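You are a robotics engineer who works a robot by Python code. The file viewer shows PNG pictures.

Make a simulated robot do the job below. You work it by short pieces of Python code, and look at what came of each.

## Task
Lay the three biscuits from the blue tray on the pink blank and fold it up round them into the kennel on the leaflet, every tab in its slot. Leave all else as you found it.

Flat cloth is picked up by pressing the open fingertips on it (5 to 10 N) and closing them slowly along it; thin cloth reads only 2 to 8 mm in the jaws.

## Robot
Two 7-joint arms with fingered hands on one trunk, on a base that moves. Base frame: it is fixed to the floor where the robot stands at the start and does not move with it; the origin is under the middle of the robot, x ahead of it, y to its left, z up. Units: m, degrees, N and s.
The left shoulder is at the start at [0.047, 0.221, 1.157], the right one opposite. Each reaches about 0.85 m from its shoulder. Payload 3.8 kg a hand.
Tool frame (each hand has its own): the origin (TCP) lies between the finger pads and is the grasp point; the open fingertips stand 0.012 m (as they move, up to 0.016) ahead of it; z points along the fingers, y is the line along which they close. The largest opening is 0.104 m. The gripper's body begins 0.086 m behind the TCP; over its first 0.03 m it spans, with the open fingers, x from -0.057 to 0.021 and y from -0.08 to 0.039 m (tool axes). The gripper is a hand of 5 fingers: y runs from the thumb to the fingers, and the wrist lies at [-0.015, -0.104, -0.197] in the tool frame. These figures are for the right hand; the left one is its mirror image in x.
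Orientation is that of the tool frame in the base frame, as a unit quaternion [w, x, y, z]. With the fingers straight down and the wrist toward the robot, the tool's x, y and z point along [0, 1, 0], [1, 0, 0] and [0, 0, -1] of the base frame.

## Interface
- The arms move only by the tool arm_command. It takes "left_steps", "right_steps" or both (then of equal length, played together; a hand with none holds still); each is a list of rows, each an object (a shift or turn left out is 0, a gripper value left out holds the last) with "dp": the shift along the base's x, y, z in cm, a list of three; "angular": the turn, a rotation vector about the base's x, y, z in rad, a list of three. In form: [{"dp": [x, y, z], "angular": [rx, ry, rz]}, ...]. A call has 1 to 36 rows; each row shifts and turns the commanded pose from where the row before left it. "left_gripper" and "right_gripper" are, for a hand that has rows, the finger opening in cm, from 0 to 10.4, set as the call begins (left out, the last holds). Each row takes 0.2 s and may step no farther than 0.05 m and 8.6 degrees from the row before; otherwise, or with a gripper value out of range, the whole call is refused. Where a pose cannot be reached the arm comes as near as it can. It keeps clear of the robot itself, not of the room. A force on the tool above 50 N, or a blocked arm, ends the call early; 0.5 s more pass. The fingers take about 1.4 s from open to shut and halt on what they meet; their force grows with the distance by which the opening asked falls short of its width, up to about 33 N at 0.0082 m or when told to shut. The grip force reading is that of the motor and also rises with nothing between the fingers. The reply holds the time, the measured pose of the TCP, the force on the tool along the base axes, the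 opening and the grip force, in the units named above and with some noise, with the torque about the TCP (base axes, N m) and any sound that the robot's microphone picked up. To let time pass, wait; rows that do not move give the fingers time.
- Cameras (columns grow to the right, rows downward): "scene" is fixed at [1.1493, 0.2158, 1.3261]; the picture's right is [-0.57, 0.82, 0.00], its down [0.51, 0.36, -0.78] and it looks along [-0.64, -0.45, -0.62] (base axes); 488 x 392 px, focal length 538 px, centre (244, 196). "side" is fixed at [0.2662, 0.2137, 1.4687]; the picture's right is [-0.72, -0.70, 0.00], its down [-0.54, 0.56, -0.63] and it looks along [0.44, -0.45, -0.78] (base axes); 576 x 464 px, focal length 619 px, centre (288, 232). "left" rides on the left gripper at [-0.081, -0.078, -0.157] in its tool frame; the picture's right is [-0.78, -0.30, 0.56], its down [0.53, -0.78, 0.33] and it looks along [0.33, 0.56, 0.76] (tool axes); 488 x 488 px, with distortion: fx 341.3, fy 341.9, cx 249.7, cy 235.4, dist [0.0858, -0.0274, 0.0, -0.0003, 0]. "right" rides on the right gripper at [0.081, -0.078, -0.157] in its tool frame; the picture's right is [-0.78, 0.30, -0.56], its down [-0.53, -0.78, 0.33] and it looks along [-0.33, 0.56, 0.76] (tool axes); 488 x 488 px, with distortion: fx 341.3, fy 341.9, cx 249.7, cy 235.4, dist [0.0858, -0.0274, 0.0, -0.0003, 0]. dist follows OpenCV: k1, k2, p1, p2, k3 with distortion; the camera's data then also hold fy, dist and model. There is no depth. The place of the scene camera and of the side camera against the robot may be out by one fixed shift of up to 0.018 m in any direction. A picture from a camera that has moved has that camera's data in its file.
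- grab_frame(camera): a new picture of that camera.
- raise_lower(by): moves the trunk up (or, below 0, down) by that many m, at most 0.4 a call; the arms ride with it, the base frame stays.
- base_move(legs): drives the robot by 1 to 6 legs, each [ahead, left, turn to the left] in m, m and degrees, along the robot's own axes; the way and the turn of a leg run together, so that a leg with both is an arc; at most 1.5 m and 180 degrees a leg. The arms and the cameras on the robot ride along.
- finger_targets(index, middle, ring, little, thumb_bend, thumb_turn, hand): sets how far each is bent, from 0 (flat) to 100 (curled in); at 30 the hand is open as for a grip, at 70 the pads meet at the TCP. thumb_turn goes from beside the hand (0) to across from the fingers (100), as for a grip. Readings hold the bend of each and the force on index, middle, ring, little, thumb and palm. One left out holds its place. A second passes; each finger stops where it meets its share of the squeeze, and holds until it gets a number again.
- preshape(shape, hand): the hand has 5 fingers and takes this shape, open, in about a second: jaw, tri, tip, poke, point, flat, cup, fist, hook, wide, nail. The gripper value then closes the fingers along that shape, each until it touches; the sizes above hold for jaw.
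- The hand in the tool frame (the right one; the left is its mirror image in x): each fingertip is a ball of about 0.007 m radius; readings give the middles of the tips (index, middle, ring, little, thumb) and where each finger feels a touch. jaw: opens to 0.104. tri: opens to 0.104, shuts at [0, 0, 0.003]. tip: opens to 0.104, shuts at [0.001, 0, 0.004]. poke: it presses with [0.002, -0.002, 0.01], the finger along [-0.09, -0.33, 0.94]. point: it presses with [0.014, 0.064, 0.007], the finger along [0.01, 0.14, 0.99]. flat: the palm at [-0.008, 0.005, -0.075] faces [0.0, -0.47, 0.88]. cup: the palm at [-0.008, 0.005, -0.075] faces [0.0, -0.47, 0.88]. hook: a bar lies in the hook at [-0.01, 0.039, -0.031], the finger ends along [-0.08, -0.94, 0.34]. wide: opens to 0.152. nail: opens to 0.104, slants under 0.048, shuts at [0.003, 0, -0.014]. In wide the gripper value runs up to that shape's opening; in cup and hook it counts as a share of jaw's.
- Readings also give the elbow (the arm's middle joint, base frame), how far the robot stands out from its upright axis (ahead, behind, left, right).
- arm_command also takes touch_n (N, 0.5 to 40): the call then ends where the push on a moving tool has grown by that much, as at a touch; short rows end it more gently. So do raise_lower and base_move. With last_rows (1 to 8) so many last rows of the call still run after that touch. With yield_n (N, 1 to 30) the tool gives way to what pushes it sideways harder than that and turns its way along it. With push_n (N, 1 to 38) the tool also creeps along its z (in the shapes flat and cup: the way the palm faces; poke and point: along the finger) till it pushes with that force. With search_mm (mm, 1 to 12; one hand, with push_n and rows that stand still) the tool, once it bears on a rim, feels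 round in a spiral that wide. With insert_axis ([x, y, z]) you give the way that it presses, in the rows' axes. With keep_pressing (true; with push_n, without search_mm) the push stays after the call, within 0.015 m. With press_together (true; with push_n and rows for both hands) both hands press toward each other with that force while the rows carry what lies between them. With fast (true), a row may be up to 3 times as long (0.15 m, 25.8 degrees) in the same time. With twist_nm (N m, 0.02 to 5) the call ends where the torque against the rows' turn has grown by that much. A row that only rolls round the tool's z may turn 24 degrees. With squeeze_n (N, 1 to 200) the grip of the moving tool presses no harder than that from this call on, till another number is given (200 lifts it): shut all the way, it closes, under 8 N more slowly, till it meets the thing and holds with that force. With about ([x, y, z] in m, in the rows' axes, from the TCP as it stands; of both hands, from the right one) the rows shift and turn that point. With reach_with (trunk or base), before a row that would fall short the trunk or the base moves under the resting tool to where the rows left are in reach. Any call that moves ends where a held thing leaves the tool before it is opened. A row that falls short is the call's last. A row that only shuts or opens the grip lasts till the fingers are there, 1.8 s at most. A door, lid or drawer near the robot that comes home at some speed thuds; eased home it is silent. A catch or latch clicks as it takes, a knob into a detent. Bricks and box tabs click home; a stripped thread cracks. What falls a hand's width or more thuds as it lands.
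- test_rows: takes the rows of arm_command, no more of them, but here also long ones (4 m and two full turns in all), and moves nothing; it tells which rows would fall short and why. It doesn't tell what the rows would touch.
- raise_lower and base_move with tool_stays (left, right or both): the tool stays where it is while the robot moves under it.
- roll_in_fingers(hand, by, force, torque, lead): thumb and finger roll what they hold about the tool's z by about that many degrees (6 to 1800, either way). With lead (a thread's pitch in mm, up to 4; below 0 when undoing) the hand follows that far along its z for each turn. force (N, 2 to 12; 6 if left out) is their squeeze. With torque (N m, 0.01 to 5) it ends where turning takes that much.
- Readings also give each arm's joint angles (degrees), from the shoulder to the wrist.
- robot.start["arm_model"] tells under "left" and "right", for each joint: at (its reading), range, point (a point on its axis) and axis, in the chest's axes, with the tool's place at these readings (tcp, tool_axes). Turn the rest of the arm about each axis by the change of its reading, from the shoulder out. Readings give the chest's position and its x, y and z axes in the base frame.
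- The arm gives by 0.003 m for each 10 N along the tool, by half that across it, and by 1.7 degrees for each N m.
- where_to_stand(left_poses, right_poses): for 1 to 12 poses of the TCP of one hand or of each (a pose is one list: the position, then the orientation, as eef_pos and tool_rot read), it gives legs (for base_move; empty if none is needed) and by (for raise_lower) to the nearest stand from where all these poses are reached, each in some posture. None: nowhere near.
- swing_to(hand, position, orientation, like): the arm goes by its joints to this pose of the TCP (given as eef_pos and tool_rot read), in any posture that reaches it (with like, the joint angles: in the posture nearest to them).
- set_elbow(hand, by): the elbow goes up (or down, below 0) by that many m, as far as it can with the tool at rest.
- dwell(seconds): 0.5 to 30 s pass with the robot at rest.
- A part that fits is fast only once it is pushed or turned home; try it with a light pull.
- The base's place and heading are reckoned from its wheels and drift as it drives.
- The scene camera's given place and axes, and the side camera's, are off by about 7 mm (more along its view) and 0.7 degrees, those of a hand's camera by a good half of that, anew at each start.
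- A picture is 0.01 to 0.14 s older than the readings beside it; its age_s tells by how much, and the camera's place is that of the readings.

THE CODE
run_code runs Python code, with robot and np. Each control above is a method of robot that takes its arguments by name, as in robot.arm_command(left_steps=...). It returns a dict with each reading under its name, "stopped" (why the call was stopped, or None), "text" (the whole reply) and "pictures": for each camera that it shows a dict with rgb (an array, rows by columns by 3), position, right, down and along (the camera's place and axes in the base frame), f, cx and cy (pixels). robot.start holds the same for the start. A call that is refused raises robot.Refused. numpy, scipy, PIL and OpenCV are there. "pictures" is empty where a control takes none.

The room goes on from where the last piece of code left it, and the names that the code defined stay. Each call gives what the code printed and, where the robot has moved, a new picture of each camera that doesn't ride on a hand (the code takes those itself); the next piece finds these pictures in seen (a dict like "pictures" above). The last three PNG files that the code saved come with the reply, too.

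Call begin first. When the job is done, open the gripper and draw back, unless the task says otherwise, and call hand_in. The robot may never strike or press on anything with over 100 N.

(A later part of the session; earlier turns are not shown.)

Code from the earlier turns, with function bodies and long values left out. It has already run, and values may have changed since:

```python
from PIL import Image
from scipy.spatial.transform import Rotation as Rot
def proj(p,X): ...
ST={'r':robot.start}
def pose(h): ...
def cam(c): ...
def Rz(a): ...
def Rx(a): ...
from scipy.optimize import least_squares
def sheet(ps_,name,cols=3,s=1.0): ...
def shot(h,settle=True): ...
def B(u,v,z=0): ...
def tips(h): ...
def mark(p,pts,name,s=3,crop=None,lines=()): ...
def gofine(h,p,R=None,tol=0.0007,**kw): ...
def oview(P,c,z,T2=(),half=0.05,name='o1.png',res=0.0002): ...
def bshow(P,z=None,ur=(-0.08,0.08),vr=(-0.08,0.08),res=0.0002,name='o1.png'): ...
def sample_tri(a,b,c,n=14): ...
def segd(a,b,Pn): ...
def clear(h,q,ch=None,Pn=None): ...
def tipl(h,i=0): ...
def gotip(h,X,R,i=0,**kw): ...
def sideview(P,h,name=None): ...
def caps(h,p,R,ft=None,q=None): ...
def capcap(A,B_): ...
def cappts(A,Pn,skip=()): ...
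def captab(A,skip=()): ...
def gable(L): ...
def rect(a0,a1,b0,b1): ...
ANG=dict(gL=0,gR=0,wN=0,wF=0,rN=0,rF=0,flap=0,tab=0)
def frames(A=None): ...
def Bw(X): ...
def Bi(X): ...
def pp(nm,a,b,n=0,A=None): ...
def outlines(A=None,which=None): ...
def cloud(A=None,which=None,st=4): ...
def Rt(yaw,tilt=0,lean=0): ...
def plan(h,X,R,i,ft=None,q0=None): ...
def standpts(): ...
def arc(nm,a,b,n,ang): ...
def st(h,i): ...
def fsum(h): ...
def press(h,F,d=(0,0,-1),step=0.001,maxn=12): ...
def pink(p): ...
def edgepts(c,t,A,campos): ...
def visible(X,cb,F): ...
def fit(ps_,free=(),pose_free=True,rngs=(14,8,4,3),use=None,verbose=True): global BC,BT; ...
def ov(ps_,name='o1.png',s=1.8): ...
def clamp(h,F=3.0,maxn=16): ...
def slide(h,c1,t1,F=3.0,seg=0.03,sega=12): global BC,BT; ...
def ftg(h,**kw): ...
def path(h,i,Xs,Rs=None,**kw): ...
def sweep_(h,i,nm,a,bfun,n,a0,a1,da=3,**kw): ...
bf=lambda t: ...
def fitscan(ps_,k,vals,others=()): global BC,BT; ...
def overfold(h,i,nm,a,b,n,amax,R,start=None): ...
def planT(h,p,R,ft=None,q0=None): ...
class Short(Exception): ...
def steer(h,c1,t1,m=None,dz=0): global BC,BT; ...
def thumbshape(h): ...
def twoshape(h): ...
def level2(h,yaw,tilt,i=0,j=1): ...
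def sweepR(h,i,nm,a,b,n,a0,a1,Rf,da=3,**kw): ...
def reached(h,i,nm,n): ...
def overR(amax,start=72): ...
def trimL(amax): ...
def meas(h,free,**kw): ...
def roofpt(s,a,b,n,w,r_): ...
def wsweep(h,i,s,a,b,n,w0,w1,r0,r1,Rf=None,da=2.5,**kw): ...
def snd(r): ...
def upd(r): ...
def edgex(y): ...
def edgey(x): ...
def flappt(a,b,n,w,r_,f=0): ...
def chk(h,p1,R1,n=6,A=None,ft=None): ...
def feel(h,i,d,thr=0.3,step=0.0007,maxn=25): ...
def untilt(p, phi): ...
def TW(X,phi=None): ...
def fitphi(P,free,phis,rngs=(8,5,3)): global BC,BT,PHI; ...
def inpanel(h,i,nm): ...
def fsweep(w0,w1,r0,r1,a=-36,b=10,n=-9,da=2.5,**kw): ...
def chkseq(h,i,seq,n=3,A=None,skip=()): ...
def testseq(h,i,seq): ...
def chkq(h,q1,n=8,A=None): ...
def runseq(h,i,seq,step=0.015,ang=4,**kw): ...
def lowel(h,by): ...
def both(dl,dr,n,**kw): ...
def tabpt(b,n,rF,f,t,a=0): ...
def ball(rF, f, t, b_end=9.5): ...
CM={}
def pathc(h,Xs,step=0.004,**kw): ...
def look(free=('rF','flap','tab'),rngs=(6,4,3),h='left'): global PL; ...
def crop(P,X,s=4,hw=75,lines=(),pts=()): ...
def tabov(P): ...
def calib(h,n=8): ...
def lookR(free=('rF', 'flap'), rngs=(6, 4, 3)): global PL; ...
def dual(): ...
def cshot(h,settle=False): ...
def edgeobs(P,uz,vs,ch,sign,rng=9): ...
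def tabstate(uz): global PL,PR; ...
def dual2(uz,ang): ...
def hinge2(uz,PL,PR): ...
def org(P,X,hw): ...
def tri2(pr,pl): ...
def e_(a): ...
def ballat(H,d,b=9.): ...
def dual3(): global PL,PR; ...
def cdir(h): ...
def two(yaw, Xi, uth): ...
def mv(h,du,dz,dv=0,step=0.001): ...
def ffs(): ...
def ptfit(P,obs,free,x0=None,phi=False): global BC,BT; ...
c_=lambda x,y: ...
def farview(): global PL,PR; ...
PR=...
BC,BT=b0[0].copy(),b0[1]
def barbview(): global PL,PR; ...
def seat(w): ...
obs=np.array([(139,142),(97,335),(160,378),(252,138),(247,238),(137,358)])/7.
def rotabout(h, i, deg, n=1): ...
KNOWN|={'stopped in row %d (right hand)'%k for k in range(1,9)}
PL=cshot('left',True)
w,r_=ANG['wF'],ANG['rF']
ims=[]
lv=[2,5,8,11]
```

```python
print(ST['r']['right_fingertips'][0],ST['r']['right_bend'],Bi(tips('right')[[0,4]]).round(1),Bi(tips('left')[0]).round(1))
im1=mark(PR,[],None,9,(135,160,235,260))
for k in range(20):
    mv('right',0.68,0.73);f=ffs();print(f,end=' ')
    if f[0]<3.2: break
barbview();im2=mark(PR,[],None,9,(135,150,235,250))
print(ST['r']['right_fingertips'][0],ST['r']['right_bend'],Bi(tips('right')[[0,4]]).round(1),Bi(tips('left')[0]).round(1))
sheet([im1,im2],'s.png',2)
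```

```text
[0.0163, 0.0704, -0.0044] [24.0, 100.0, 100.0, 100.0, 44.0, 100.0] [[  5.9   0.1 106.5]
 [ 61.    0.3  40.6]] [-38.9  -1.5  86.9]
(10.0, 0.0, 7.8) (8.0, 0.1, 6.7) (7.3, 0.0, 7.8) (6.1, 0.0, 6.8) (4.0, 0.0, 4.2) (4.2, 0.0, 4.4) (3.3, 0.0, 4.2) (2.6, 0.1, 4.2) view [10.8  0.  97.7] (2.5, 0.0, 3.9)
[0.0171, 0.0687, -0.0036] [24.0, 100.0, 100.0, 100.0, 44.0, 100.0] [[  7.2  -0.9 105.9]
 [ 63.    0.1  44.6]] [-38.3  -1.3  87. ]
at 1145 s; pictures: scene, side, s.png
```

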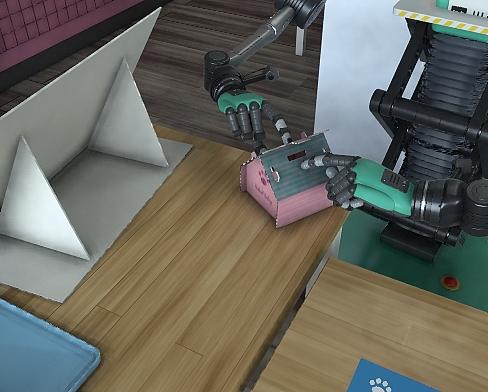

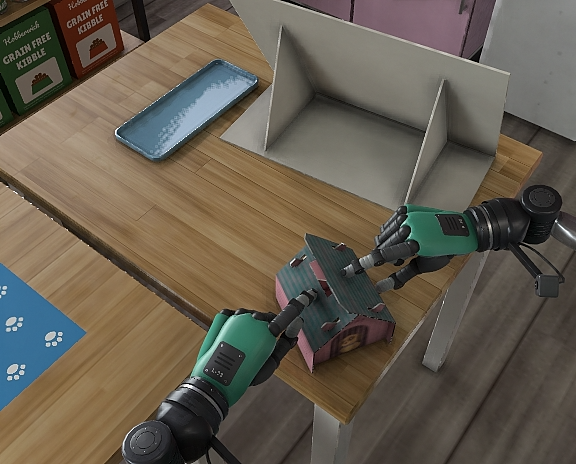

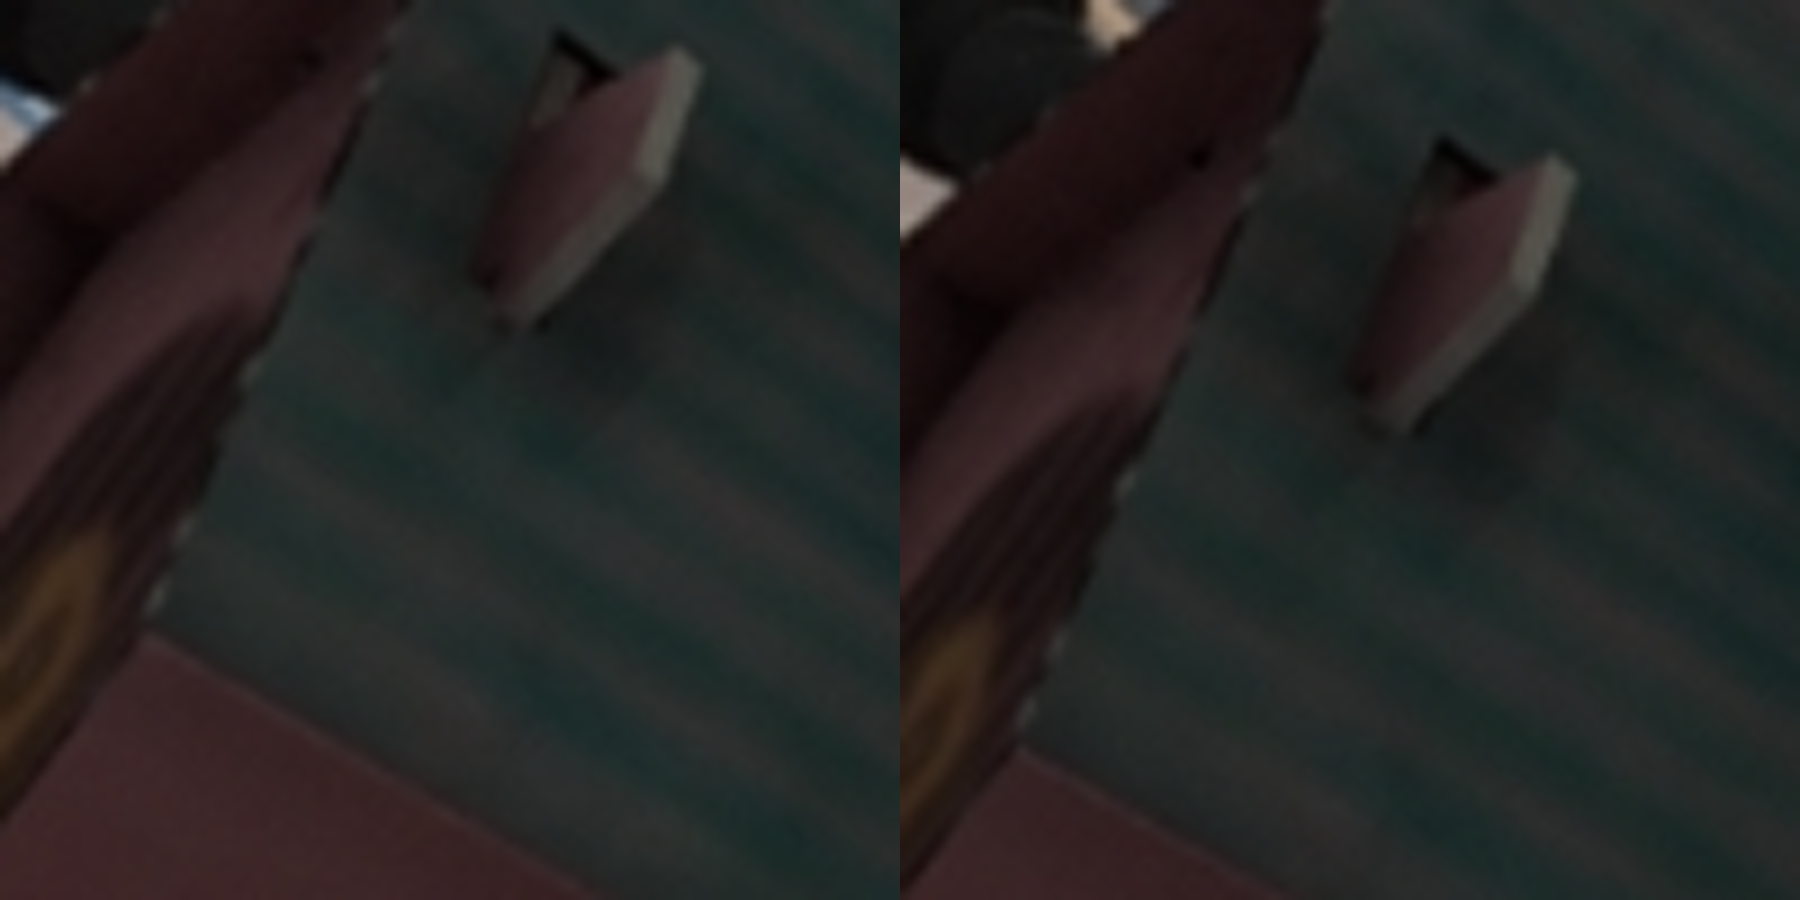

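```python
CM['right']=tips('right')[0]
for k in range(12):
    rotabout('right',0,0.7);f=ffs();print(f,end=' ')
    if f[1]>0.4: break
print()
for k in range(8):
    f=ffs()
    if f[2]<1.0: break
    mv('left',-0.6,0.5);print(ffs(),end=' ')
print()
mv('left',-22,8,step=0.002);print(ffs())
im1=barbview();PL=shot('left');CM['left']=tips('left')[0]
BC=B(-6,0,0);ANG.update(wF=90,rF=44,rN=42,wN=90);fit([PL],['wF','rF','flap','tab'],rngs=(10,6,4,3))
print(Bi(tips('right')[[0,4]]).round(1))
ov([PL],'o1.png',2.6);sheet([mark(PR,[],None,9,(135,140,235,240))],'s.png',1)
```

```text
(2.3, 0.0, 3.4) (2.3, 0.1, 4.1) (2.0, 0.0, 3.5) (3.2, 0.0, 3.9) (3.0, 0.0, 3.5) (2.4, 0.3, 4.0) (2.3, 0.1, 3.9) (1.8, 0.5, 3.9) 
STOP stopped in row 1 (right hand): the held thing left the tool; the commanded pose is now the measured one
(1.4, 0.0, 2.1) (1.4, 0.1, 1.0) (1.2, 0.0, 0.3) 
(1.2, 0.0, 0.0)
view [  7.2  -0.9 105.9] (1.2, 0.0, 0.0)
fit [ 0.5144 -0.1323] -114.28 {'wF': (90.3, 14, 15), 'rF': (44.7, 20, 23), 'flap': (3.3, 32, 36), 'tab': (27.9, 8, 8)} inl 120 / 134
[[ 14.6  -1.3 105.9]
 [ 63.9   2.1  37.1]]
at 1156 s; pictures: scene, side, o1.png, s.png
```

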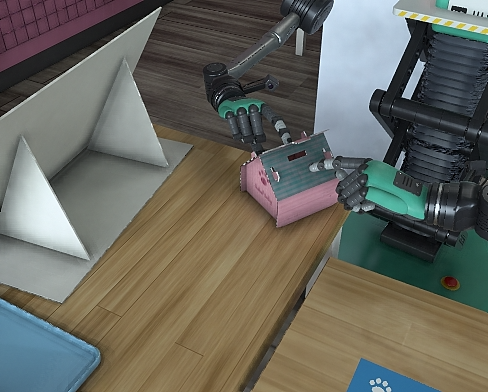

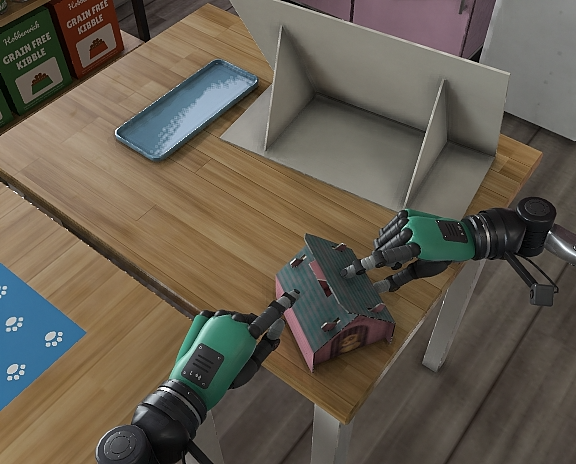

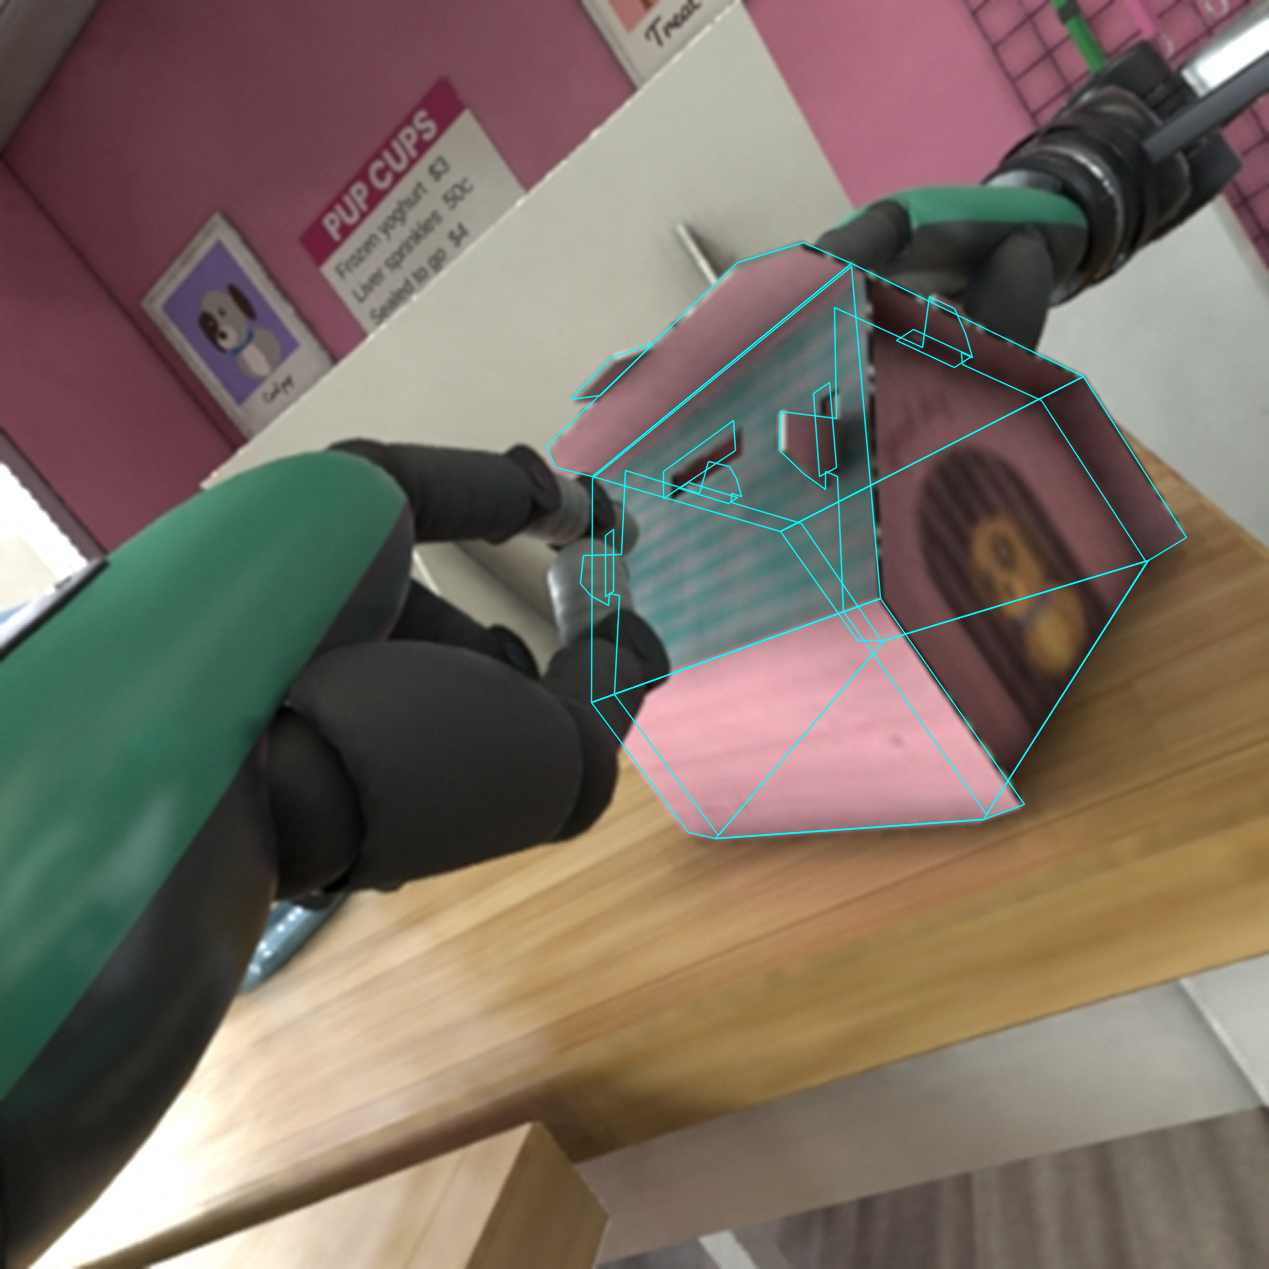

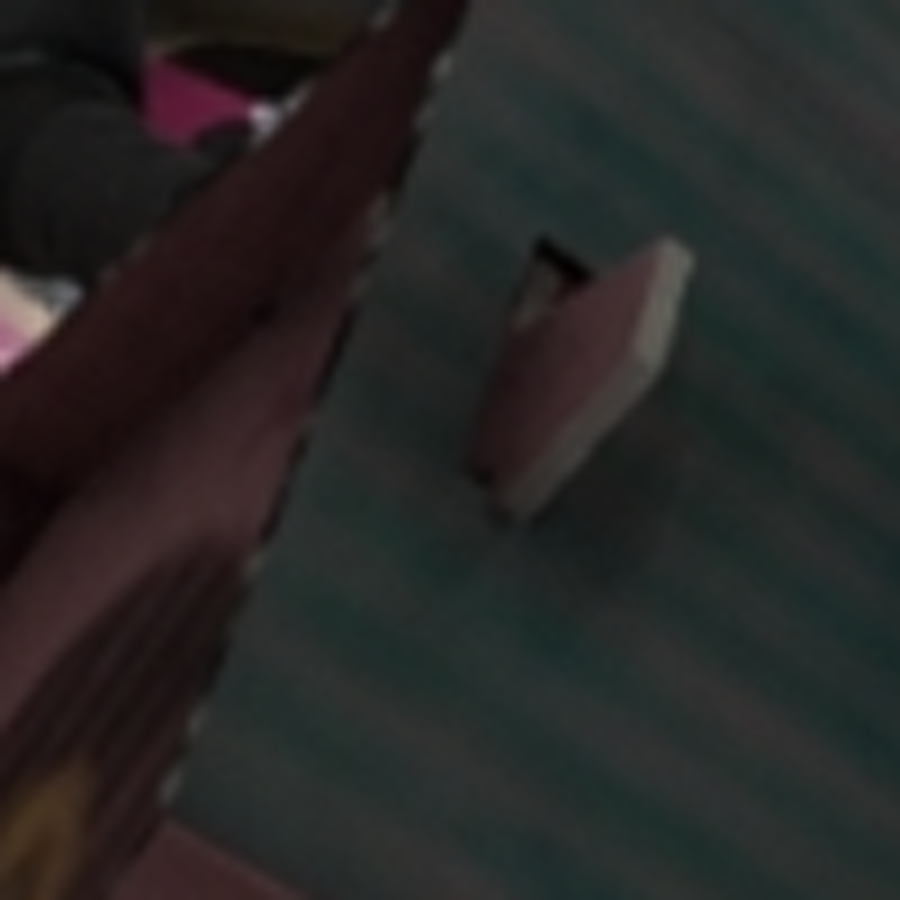

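```python
ANG.update(wF=90,rF=45.2,rN=45.5,wN=90)
pathc('left',[B(-62,0,120),B(-55,0,150),B(-28,0,146)],step=0.008)
PL=shot('left');CM['left']=tips('left')[0];fit([PL],['flap','tab'],rngs=(6,4,3));b0=(BC.copy(),BT)
def Hof(f): return pp('flap',0,22.5,0,{'flap':f})[[0,2]]
def bpos(f,t,b=8.3):
    d=90+ANG['rF']+f+t;x=Hof(f)+b*e_(d)+7.5*e_(d-90);return B(x[0],0,x[1])
def tgeo(f):
    X=Bi(CM['left'])[[0,2]]-Hof(f);rr=np.linalg.norm(X);d=np.degrees(np.arctan2(X[1],X[0]))%360+np.degrees(np.arcsin(min(1,7.5/rr)))
    return d-90-ANG['rF']-f,np.sqrt(max(rr*rr-7.5**2,0)),d
def flapang(P,f0):
    for it in range(2):
        e=edgeobs(P,Hof(f0),np.arange(-40,-19,2.5),1,-1,rng=7)
        g=lambda x:[(proj(P,Bw(pp('flap',e[3],22.5,0.7,{'flap':x[0]})))-e[0])@e[1]]
        f0=float(least_squares(g,[f0]).x[0])
    return f0,e[2]
def tabstep(f,t,b=8.3):
    global PL
    pathc('left',[bpos(f,t,b)],step=0.0012);PL=cshot('left',True);fm,q=flapang(PL,f);tt,bb,d=tgeo(fm);ANG.update(flap=fm,tab=tt)
    print((round(f),round(t)),'flap',round(fm,1),'q',round(q,1),'tab',round(tt),'b',round(bb,1),'dir',round(d),'touch',cdir('left'),ffs())
    return crop(PL,B(-15,-20,118),4,60,outlines(None,['flap','tab'])[1:])
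PL=cshot('left');print(flapang(PL,5))
ims=[tabstep(*a_) for a_ in [(4,30),(12,36),(18,41),(23,50)]]
sheet(ims,'s.png',2,1.7)
```

```text
fit [ 0.5142 -0.1321] -114.3 {'flap': (4.8, 16, 20), 'tab': (24.2, 4, 4)} inl 117 / 139
(7.069208535305743, 4.165477752685547)
(4, 30) flap 3.2 q 3.7 tab 33 b 8.2 dir 171 touch (179, np.float64(6.0)) (1.0, 0.0, 0.4)
(12, 36) flap 15.1 q 3.4 tab 26 b 8.6 dir 176 touch (178, np.float64(6.6)) (0.9, 0.0, 0.9)
(18, 41) flap 18.9 q 2.9 tab 38 b 8.3 dir 192 touch (194, np.float64(6.1)) (1.0, 0.0, 1.0)
(23, 50) flap 23.4 q 2.8 tab 49 b 8.3 dir 207 touch (200, np.float64(6.1)) (1.0, 0.0, 1.3)
at 1167 s; pictures: scene, side, s.png
```

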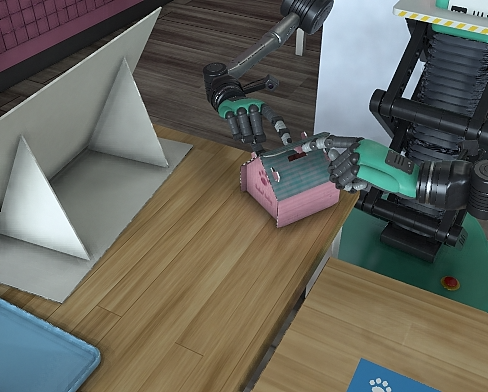

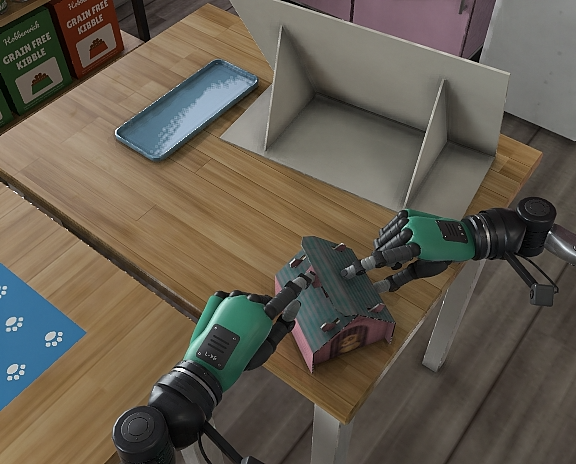

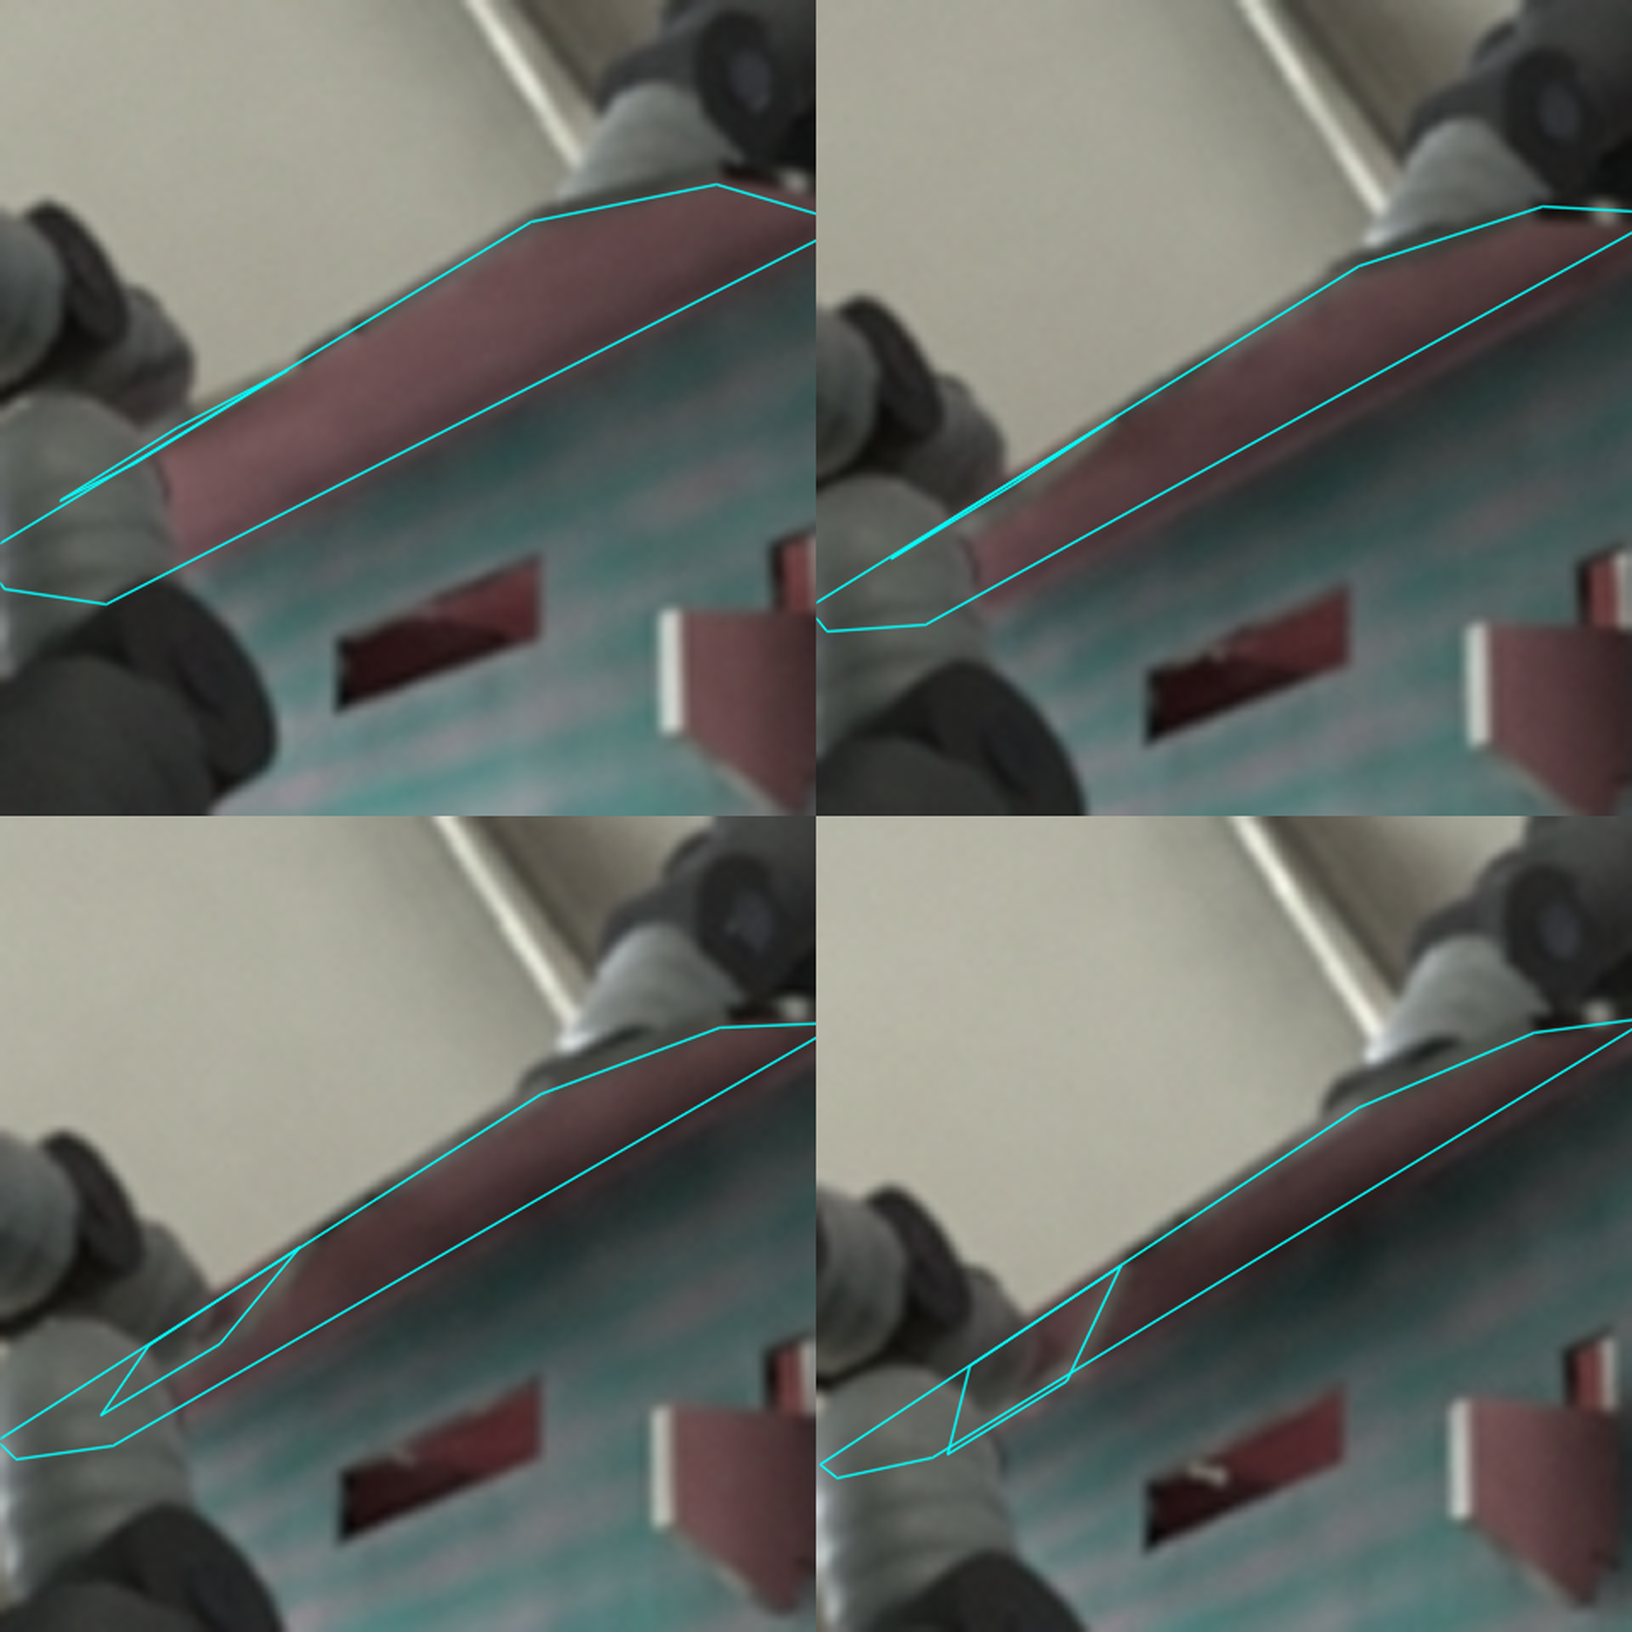

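```python
ims=[]
for t,df in [(60,3),(72,2),(85,0),(98,-1.5)]:
    ims.append(tabstep(ANG['flap']+df,t))
sheet(ims,'s.png',2,1.7)
```

```text
(26, 60) flap 27.1 q 2.4 tab 58 b 8.2 dir 221 touch (226, np.float64(7.0)) (1.5, 0.1, 1.0)
(29, 72) flap 34.3 q 2.3 tab 61 b 7.2 dir 230 touch (260, np.float64(6.2)) (1.9, 0.0, 1.7)
(34, 85) flap 20.0 q 2.6 tab 98 b 14.0 dir 254 touch (275, np.float64(8.6)) (2.5, 0.0, 1.0)
(19, 98) flap 4.0 q 3.1 tab 107 b 14.7 dir 246 touch (350, np.float64(8.2)) (1.7, 0.0, 0.7)
at 1175 s; pictures: scene, side, s.png
```

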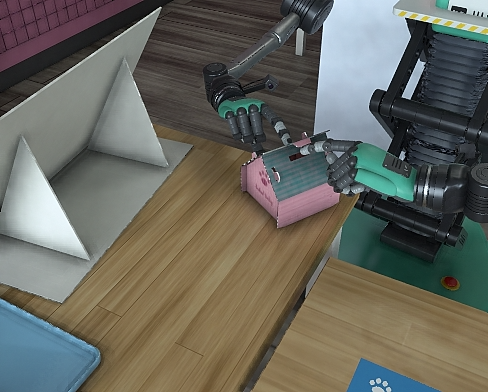

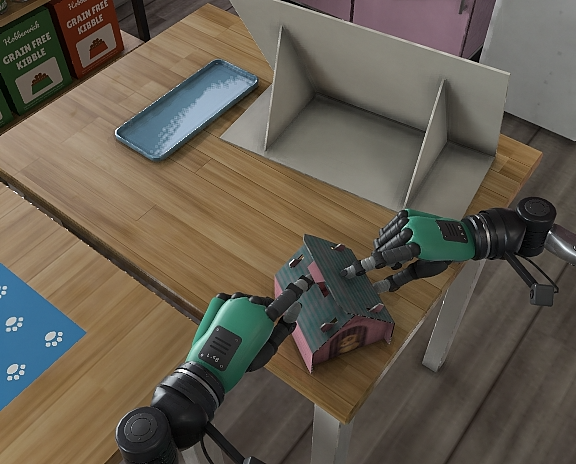

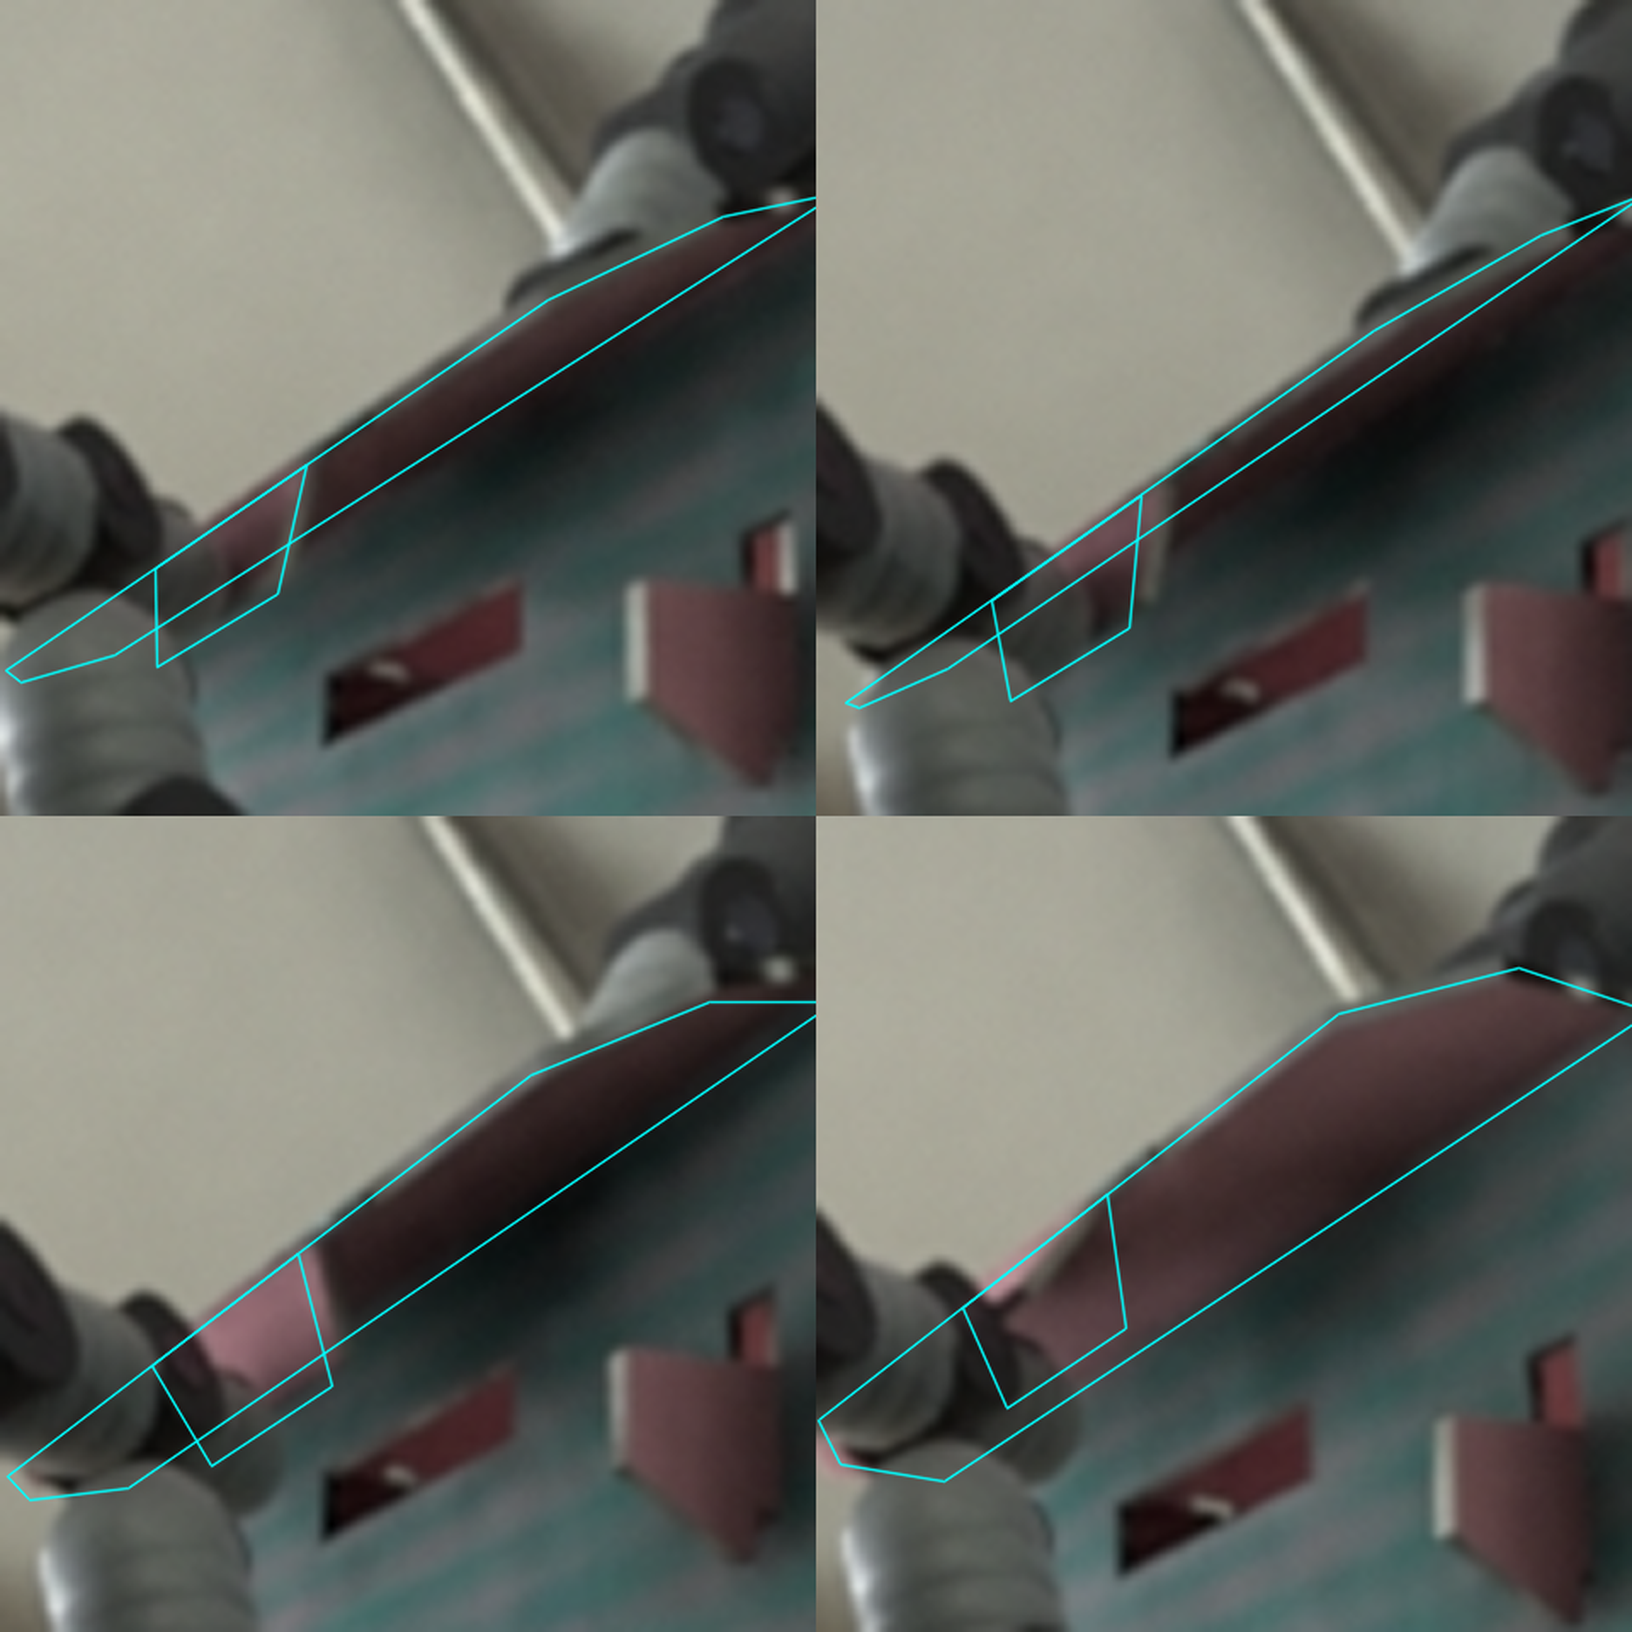

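```python
mv('left',-3,-5,step=0.0015);mv('left',-25,0,step=0.003);print(ffs())
PL=shot('left');CM['left']=tips('left')[0];BC,BT=b0[0].copy(),b0[1];ANG.update(flap=18,tab=55)
fit([PL],['flap'],rngs=(6,4,3));print(flapang(PL,ANG['flap']))
im1=crop(PL,B(-15,-20,118),8,55,outlines(None,['flap','tab','rN'])[1:]);im2=crop(PL,B(-15,-20,118),8,55)
sheet([im2,im1],'s.png',2,1.05)
mark(cam('scene'),[],'m.png',9,(240,115,345,200));
```

```text
(1.4, 0.0, 0.1)
fit [ 0.513  -0.1312] -114.51 {'flap': (5.9, 23, 25)} inl 106 / 128
(8.518428685317145, 3.6896257400512695)
at 1179 s; pictures: scene, side, s.png, m.png
```

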